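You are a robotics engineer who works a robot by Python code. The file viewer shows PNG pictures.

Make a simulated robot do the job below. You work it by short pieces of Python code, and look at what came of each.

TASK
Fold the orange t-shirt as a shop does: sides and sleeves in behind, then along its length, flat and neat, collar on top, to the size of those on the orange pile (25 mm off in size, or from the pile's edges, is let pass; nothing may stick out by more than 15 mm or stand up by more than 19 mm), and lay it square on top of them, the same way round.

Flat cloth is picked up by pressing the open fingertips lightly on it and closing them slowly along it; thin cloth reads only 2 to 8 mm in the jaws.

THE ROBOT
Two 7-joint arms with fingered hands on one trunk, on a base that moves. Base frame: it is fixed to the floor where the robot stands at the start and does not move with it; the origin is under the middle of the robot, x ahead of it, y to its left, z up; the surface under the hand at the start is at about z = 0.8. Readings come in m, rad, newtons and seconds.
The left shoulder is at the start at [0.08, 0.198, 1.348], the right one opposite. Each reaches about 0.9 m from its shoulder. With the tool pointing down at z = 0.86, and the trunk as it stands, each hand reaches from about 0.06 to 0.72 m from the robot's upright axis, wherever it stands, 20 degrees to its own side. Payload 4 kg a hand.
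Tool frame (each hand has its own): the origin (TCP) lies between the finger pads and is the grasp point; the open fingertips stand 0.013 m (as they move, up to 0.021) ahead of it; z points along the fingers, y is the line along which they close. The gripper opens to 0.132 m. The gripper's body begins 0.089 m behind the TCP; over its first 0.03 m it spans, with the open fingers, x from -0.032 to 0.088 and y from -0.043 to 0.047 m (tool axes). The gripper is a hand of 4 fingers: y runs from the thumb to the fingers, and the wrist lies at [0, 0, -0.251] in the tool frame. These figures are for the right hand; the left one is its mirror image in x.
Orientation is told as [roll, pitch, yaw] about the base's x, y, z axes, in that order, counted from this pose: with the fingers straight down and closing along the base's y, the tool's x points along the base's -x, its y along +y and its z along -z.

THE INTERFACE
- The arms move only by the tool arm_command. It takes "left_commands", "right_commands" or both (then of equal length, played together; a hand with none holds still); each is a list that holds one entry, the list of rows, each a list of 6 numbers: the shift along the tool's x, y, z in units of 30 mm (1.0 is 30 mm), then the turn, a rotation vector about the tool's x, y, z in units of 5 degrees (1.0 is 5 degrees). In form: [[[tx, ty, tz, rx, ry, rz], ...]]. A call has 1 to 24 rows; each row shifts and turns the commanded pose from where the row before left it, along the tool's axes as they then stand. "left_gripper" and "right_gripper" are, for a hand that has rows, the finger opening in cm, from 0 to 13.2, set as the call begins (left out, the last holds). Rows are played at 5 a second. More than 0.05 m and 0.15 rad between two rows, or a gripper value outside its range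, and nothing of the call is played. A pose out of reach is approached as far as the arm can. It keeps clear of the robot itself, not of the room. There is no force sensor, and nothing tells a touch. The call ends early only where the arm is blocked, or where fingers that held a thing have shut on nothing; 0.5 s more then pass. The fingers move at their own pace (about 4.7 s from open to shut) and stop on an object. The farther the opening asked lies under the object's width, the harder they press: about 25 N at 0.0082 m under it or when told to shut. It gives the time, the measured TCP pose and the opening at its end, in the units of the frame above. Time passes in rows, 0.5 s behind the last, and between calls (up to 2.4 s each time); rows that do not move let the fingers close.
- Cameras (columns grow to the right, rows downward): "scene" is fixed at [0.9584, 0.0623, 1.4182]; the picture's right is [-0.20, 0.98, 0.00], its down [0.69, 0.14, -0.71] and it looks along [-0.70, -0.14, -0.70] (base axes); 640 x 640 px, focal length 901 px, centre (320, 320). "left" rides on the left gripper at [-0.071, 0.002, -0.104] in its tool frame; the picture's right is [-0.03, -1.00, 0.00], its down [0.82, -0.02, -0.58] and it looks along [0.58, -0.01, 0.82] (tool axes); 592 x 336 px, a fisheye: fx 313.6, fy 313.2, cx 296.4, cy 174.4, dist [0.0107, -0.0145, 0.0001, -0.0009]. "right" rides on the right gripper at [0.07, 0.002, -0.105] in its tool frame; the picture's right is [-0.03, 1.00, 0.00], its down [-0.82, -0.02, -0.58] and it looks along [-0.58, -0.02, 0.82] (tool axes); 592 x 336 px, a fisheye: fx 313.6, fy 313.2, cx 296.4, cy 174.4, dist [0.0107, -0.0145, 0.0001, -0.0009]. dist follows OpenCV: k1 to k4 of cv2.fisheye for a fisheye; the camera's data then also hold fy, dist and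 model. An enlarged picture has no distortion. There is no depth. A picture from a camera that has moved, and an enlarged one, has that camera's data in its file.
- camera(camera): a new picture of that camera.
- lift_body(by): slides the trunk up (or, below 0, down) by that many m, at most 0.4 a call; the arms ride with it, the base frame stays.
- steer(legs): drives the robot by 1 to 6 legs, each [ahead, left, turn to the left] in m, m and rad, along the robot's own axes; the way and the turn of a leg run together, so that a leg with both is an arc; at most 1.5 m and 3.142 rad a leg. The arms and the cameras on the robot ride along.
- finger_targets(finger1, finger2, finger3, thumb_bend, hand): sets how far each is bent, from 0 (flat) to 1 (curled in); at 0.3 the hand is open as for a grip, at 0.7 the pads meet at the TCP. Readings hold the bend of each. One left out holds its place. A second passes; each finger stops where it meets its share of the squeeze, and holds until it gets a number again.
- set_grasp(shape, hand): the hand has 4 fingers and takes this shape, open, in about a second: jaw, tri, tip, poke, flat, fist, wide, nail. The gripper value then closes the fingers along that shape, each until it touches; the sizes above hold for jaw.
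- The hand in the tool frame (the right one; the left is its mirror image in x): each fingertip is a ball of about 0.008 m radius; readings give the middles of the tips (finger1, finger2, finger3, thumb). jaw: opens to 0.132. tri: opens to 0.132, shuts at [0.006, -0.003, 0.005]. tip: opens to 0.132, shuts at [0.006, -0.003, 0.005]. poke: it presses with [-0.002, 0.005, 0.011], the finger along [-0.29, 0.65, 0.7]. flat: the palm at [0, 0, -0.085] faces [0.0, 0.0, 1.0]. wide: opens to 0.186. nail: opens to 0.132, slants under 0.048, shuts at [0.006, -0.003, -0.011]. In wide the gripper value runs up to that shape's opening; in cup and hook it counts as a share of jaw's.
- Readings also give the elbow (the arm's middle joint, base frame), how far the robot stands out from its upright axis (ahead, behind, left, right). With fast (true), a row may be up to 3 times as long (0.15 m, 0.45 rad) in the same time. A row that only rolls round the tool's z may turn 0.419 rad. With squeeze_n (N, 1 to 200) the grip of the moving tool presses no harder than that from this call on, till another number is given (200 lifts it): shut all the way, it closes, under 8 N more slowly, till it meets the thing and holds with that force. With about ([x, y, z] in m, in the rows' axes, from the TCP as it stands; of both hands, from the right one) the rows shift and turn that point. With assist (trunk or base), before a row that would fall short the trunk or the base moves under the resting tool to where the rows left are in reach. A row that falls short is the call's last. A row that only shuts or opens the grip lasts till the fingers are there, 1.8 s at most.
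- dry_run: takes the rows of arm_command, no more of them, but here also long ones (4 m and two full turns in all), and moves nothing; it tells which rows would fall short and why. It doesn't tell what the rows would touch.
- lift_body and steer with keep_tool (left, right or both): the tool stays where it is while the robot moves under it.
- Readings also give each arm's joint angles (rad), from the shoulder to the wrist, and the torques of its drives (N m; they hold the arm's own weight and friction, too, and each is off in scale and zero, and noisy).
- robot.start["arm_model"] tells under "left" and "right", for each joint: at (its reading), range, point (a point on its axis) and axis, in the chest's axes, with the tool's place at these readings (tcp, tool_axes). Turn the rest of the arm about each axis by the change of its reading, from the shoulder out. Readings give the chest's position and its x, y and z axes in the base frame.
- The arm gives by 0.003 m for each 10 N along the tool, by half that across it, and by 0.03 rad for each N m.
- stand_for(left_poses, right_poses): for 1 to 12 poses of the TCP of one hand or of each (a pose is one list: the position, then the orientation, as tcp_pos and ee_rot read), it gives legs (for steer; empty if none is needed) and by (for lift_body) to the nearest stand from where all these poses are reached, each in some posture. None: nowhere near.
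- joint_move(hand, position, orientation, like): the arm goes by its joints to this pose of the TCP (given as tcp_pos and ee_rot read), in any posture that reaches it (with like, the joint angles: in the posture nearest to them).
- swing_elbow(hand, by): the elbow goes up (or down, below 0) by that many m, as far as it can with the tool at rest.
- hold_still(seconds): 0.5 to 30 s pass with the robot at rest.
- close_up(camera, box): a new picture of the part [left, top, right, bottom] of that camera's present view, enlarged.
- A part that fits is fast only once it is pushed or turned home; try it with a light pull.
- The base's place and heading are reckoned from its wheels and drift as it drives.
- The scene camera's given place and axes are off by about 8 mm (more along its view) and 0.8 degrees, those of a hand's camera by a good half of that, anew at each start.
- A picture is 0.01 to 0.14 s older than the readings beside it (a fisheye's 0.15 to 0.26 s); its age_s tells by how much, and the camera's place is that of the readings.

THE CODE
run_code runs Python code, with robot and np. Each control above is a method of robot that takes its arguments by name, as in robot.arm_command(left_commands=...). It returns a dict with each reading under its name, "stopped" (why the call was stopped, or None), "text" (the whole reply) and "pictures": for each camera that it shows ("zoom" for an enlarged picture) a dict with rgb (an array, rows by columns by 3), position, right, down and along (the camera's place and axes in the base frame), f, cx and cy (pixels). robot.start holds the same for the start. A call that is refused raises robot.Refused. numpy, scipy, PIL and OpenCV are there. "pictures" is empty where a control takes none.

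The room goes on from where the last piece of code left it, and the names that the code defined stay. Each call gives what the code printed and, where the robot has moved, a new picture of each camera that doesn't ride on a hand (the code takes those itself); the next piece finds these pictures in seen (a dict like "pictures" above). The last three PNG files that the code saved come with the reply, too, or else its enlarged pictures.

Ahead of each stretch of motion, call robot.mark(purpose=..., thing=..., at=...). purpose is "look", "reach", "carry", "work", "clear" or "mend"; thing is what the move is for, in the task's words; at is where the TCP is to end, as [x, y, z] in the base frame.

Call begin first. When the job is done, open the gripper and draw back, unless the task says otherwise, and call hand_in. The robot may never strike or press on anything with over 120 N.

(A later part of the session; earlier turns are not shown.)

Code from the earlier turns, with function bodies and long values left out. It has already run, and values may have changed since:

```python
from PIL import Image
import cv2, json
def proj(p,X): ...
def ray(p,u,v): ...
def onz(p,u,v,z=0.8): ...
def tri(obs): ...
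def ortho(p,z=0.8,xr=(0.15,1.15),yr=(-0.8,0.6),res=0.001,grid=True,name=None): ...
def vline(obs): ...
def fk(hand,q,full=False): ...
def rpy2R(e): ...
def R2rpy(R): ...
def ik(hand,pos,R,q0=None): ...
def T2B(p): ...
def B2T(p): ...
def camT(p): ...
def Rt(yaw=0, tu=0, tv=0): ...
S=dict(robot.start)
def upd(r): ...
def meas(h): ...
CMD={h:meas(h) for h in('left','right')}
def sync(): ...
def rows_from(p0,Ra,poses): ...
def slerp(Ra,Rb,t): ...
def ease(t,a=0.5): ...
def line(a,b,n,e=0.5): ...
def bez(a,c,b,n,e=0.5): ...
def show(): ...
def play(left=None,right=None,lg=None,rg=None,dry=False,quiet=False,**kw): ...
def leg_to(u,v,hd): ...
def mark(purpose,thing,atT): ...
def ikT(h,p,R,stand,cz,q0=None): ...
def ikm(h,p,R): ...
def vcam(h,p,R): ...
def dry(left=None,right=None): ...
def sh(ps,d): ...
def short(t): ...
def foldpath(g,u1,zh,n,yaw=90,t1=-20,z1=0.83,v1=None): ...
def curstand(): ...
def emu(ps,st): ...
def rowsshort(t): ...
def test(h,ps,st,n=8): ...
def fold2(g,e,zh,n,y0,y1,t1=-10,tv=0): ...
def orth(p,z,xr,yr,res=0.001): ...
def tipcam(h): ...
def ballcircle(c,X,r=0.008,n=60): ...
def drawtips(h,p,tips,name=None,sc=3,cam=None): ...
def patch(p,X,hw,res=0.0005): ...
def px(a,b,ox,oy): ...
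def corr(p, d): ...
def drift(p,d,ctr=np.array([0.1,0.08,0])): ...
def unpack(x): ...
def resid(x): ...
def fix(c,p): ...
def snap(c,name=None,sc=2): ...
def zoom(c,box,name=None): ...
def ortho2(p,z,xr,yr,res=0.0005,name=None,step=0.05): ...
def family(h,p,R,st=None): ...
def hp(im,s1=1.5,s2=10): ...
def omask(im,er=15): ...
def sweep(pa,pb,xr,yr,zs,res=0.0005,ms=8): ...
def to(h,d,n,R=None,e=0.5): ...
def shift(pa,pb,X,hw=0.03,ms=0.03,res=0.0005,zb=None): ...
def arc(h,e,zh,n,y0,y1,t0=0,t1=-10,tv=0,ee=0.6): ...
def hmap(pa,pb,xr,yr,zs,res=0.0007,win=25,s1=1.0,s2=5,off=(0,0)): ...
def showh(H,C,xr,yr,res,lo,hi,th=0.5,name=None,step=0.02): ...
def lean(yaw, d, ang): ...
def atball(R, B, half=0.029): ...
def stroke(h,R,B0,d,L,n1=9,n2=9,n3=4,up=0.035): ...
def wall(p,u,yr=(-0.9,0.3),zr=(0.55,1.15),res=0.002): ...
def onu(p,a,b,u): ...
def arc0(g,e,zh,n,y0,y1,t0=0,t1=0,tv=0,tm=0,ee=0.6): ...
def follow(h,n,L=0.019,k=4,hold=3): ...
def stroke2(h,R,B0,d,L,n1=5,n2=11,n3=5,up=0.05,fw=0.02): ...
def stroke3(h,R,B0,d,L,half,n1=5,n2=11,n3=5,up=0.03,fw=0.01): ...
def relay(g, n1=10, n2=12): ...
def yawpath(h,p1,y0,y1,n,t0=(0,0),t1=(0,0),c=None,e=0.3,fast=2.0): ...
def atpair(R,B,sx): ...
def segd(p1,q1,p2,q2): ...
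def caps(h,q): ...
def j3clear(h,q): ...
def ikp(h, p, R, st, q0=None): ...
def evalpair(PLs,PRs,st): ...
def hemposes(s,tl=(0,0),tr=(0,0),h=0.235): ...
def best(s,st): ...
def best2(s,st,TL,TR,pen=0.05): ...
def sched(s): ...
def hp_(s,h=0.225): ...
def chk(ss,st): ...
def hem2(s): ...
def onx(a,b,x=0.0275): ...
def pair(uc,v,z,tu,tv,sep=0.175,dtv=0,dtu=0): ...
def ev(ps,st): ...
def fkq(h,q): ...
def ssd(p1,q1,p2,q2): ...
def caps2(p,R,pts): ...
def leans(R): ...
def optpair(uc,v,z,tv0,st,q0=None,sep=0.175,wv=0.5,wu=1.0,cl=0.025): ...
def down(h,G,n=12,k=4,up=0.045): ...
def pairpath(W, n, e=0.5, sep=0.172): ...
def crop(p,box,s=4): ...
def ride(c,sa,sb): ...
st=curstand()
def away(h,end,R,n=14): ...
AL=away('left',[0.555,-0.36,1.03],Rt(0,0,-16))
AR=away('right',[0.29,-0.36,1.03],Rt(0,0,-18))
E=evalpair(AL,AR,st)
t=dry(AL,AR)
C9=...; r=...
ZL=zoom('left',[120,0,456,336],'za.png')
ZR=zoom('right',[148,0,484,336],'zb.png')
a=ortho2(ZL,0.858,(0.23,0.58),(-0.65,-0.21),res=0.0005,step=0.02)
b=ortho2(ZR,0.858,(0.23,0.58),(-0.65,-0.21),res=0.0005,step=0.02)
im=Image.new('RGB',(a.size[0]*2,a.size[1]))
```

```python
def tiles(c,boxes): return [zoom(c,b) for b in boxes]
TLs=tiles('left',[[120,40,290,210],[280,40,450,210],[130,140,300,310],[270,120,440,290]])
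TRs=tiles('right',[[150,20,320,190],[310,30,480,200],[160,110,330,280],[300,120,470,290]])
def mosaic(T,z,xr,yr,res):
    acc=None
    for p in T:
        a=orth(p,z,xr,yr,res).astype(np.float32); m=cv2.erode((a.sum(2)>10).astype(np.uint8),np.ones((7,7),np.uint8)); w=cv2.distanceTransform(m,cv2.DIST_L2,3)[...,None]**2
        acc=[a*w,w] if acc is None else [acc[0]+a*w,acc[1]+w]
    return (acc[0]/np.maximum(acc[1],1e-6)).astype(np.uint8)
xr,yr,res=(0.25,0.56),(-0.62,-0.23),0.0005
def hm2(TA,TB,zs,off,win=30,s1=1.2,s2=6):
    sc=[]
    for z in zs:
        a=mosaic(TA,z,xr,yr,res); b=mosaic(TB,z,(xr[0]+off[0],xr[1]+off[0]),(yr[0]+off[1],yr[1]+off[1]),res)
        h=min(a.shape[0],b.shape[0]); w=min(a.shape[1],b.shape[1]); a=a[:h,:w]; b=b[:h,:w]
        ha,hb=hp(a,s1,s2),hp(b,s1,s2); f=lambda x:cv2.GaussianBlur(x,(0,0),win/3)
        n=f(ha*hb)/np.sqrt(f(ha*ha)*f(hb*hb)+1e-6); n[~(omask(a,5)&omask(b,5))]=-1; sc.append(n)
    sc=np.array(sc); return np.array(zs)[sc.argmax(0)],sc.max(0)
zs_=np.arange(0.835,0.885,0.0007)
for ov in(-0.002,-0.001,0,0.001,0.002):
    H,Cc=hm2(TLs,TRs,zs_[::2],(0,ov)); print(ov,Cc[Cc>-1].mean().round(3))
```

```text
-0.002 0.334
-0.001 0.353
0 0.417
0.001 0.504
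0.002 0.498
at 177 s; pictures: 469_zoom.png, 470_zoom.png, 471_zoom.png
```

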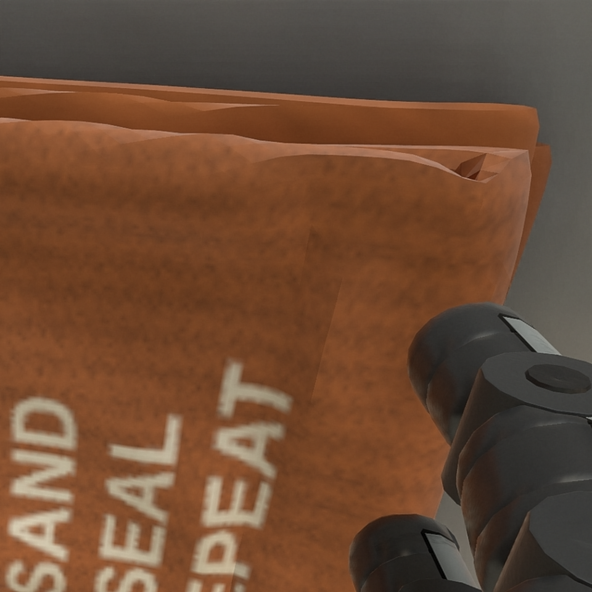

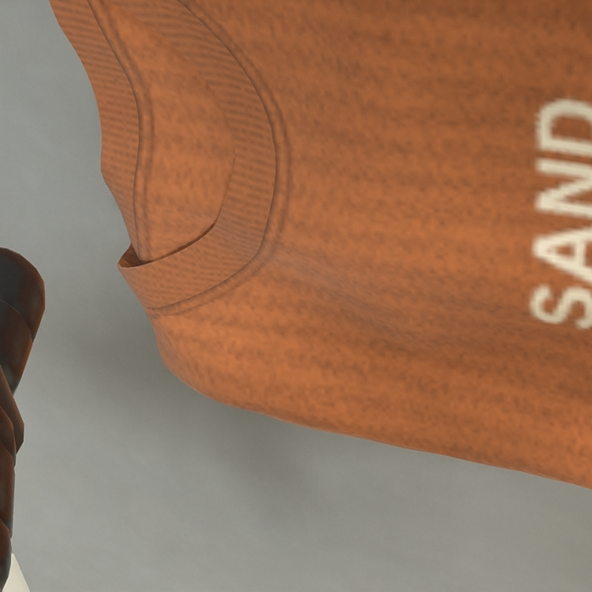

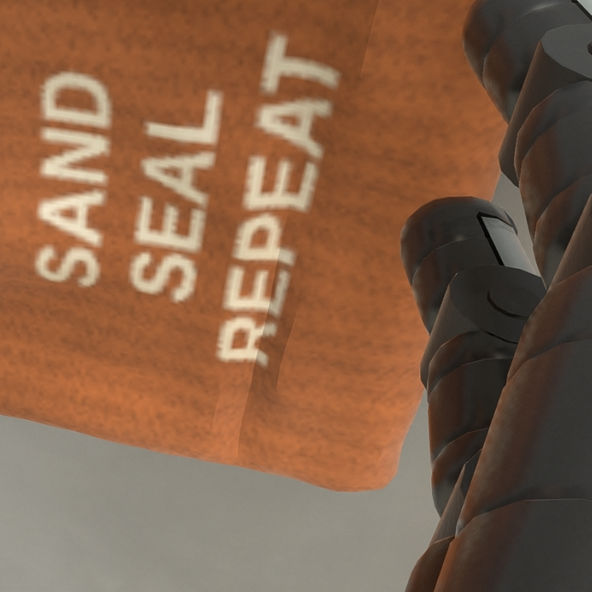

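```python
best=None
for ov in(0.0005,0.001,0.0015,0.002,0.0025):
    H,Cc=hm2(TLs,TRs,zs_,(0,ov))
    if best is None: best=[H.copy(),Cc.copy()]
    else:
        h=min(H.shape[0],best[0].shape[0]); w=min(H.shape[1],best[0].shape[1]); best=[b[:h,:w] for b in best]; H=H[:h,:w]; Cc=Cc[:h,:w]
        m=Cc>best[1]; best[0][m]=H[m]; best[1][m]=Cc[m]
H9,C9c=best
im=showh(H9,C9c,xr,yr,res,0.84,0.88,0.55,None,0.015); im.resize((int(im.size[0]*1.5),int(im.size[1]*1.5)),Image.LANCZOS).save('h.png')
m=C9c>0.6; print(np.percentile(H9[m],[1,5,25,50,75,95,98,99]).round(4),m.mean())
```

```text
[0.8364 0.8497 0.8588 0.8623 0.8665 0.8714 0.8728 0.8777] 0.34539617655559685
at 177 s; pictures: h.png
```

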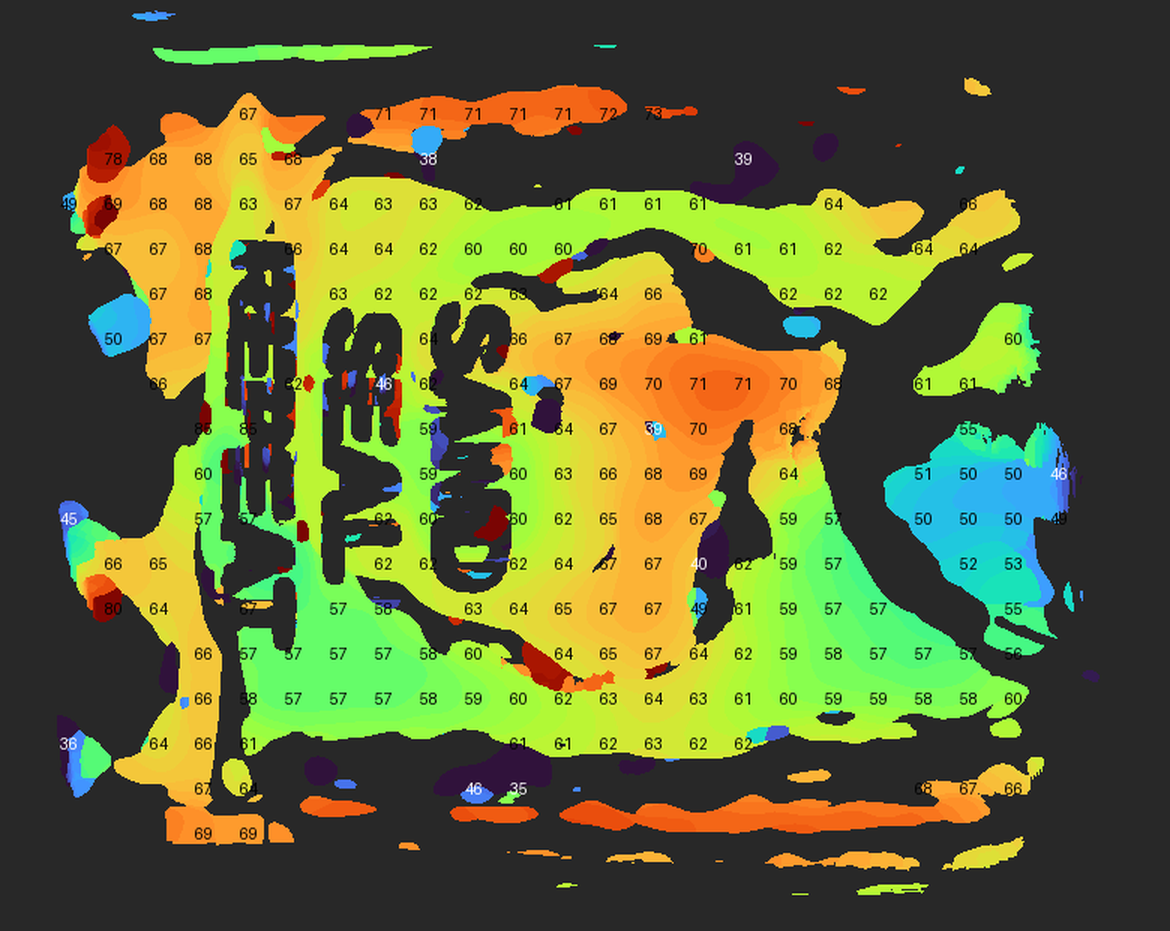

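```python
def big(c,box,name,s=2):
    p=zoom(c,box); Image.fromarray(p['rgb']).resize((p['rgb'].shape[1]*s,p['rgb'].shape[0]*s),Image.LANCZOS).save(name); return p
A1=big('left',[340,25,450,135],'za.png'); A2=big('left',[120,35,230,145],'zb.png'); A3=big('right',[150,15,260,125],'zc.png')
print(C9['left']['position'],C9['right']['position'])
```

```text
[ 0.617  -0.3292  1.1249] [ 0.2176 -0.3248  1.1325]
at 177 s; pictures: za.png, zb.png, zc.png
```

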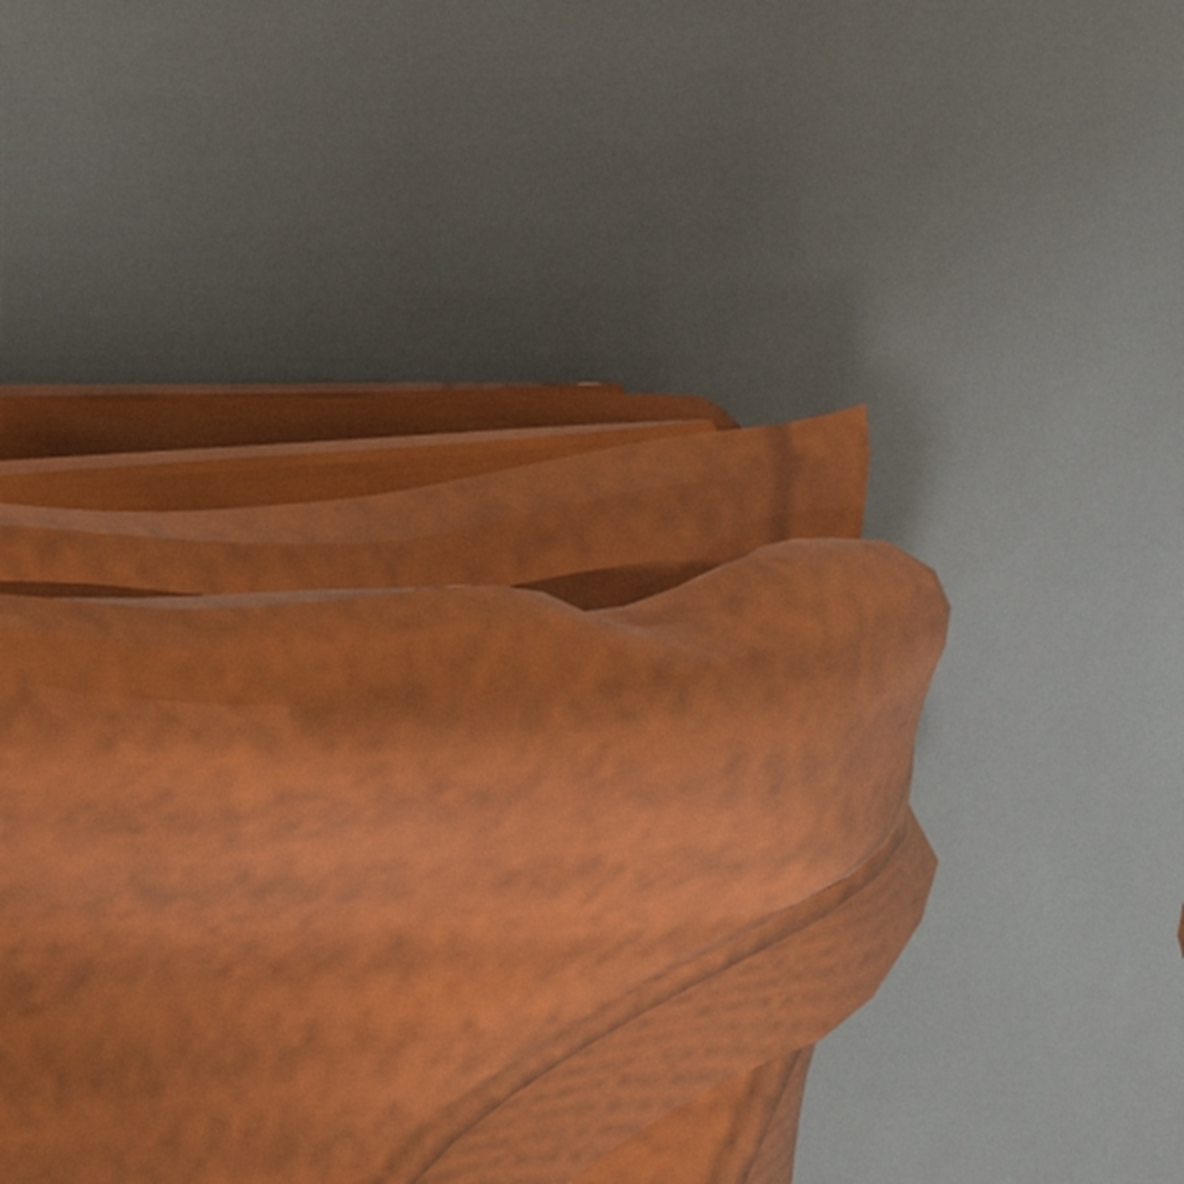

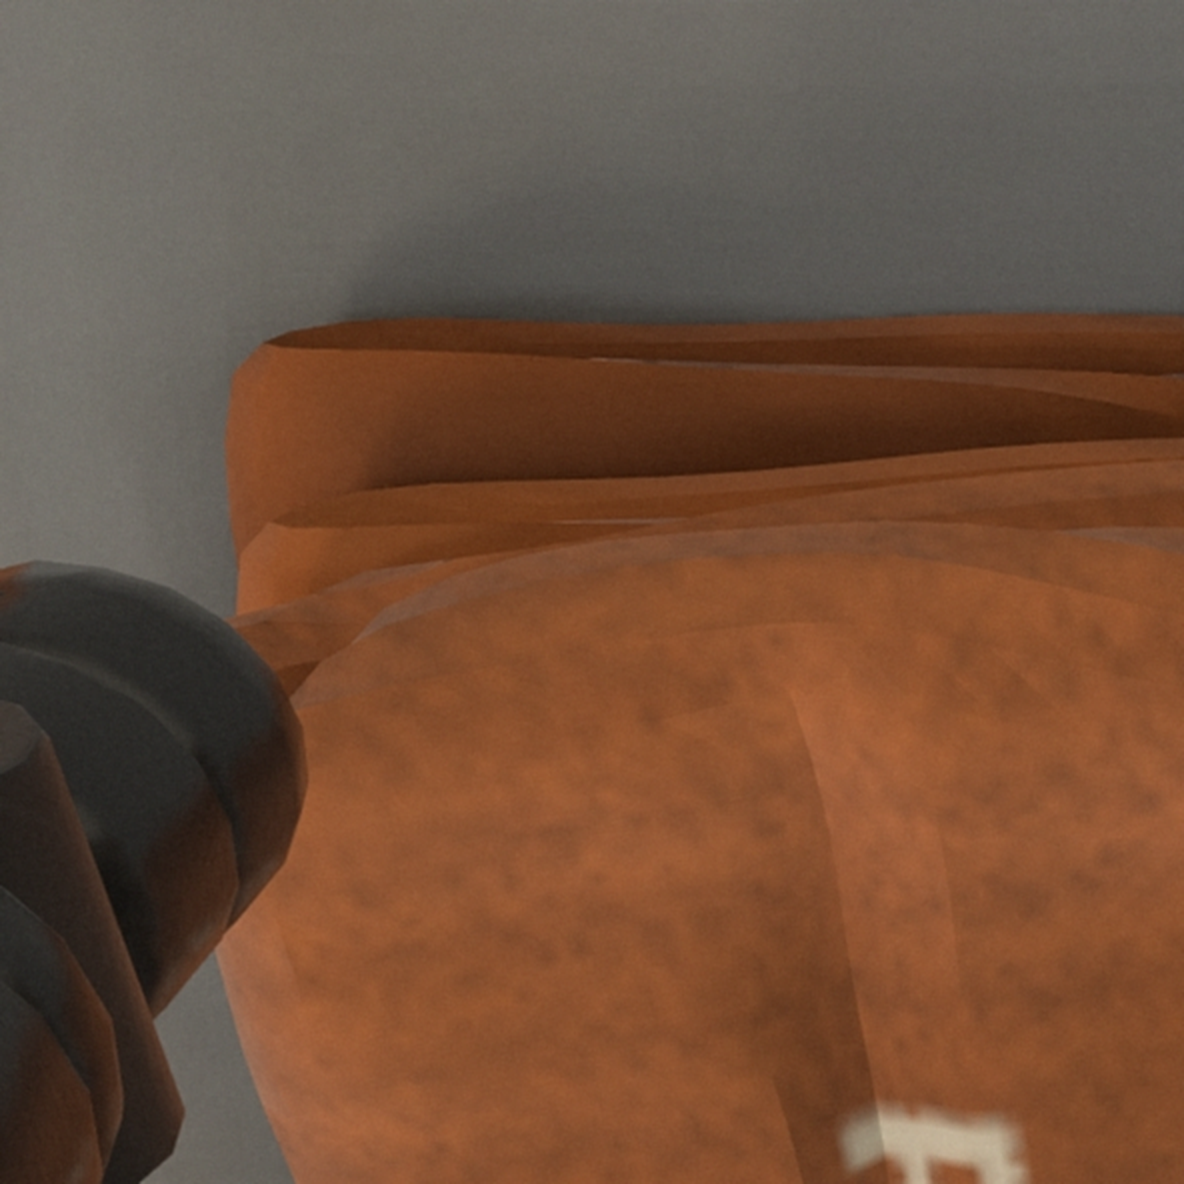

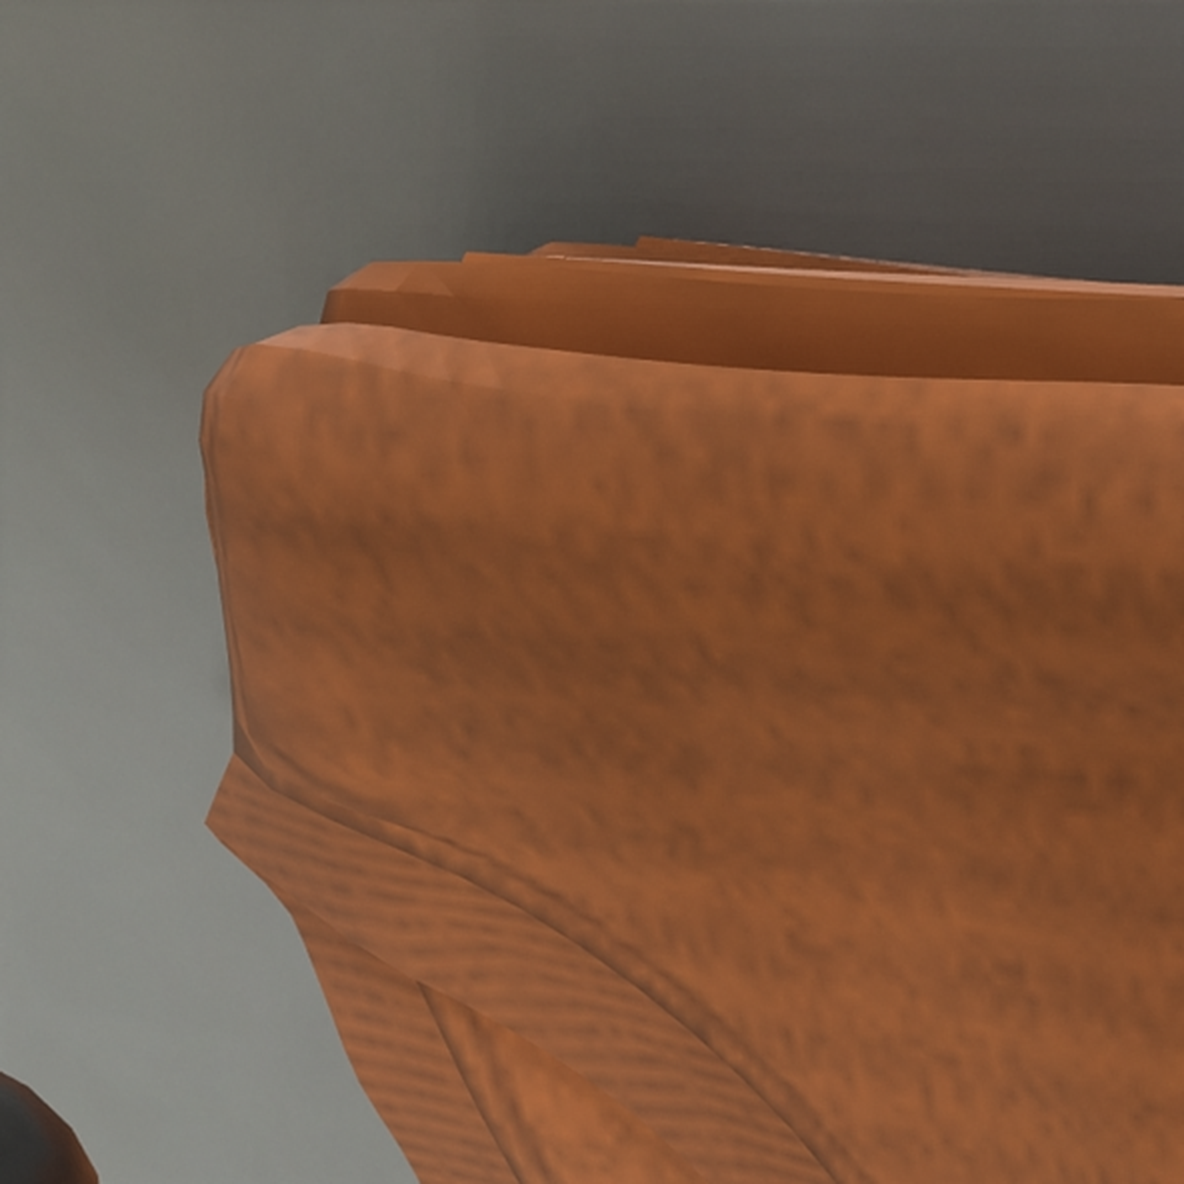

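```python
for z in(0.84,0.848,0.856): print('hem corner',onz(A1,866/2,405/2,z).round(4))
for z in(0.858,0.866,0.874): print('top far shoulder',onz(A1,830/2,538/2,z).round(4),'top far edge',onz(A1,300/2,594/2,z).round(4),'far sh end',onz(A1,948/2,608/2,z).round(4))
print('pile top shirt far shoulder',onz(A1,712/2,422/2,0.832).round(4))
ZL2=zoom('left',[340,150,450,260]); ZR2=zoom('right',[160,150,270,260])
# silhouettes: across sections v=const, compare near-vertical view with the grazing one
def edge(p,v,us,z):
    P=np.stack([us,np.full_like(us,v),np.full_like(us,z)],-1); uv=proj(p,P).astype(np.float32)
    c=cv2.remap(p['rgb'],uv[None,:,0],uv[None,:,1],cv2.INTER_LINEAR)[0].astype(float); o=(c[:,0]-c[:,2])>35
    return us[np.where(o)[0][-1]]
pl,pr=ZL['position'],ZR['position']
for v in(-0.27,-0.30,-0.35,-0.40,-0.45,-0.50,-0.53,-0.56):
    uf=edge(ZR,v,np.arange(0.48,0.60,0.0002),0.858); un=edge(ZL,v,np.arange(0.33,0.21,-0.0002),0.858)
    sf=(pr[2]-0.858)/(uf-pr[0]); sn=(pl[2]-0.858)/(pl[0]-un); r_=0.008
    out=[]
    for ue in(0.533,0.538): out.append(round(0.858+(uf-(ue-r_))*sf-r_*np.hypot(1,sf)+r_,4))
    for ue in(0.272,0.277): out.append(round(0.858+((ue+r_)-un)*sn-r_*np.hypot(1,sn)+r_,4))
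    print(v,round(uf,4),round(un,4),out)
a=mosaic(TLs,0.870,xr,yr,res); b=mosaic(TRs,0.870,xr,yr,res)
im=Image.new('RGB',(a.shape[1]*2,a.shape[0])); im.paste(Image.fromarray(a),(0,0)); im.paste(Image.fromarray(b),(a.shape[1],0)); im.save('o1.png')
```

```text
hem corner [ 0.544  -0.5715  0.84  ]
hem corner [ 0.546  -0.5647  0.848 ]
hem corner [ 0.5481 -0.5579  0.856 ]
top far shoulder [ 0.534  -0.5564  0.858 ] top far edge [ 0.5314 -0.4883  0.858 ] far sh end [ 0.5248 -0.5762  0.858 ]
top far shoulder [ 0.5365 -0.5496  0.866 ] top far edge [ 0.534  -0.4835  0.866 ] far sh end [ 0.5276 -0.5688  0.866 ]
top far shoulder [ 0.539  -0.5428  0.874 ] top far edge [ 0.5365 -0.4788  0.874 ] far sh end [ 0.5303 -0.5614  0.874 ]
pile top shirt far shoulder [ 0.5408 -0.5565  0.832 ]
-0.27 0.547 0.2632 [np.float64(0.8739), np.float64(0.8698), np.float64(0.8687), np.float64(0.8724)]
-0.3 0.546 0.2624 [np.float64(0.8731), np.float64(0.8689), np.float64(0.8692), np.float64(0.873)]
-0.35 0.5488 0.261 [np.float64(0.8753), np.float64(0.8712), np.float64(0.8702), np.float64(0.874)]
-0.4 0.5482 0.2582 [np.float64(0.8749), np.float64(0.8707), np.float64(0.8722), np.float64(0.876)]
-0.45 0.5502 0.2576 [np.float64(0.8764), np.float64(0.8723), np.float64(0.8727), np.float64(0.8764)]
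-0.5 0.5524 0.254 [np.float64(0.8781), np.float64(0.874), np.float64(0.8752), np.float64(0.8789)]
-0.53 0.5504 0.2548 [np.float64(0.8766), np.float64(0.8725), np.float64(0.8746), np.float64(0.8783)]
-0.56 0.546 0.2592 [np.float64(0.8731), np.float64(0.8689), np.float64(0.8715), np.float64(0.8753)]
at 177 s; pictures: o1.png
```

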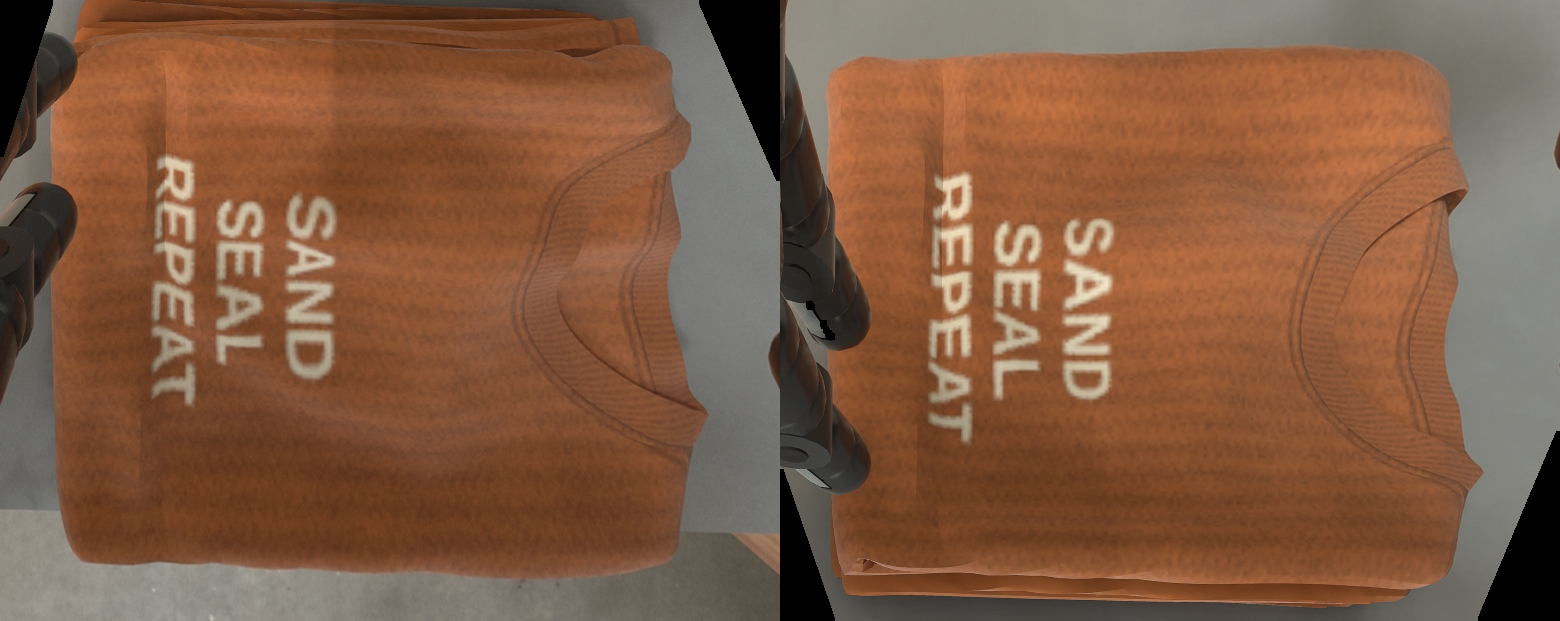

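Request:
hand_in()

```text
Handed in.
```

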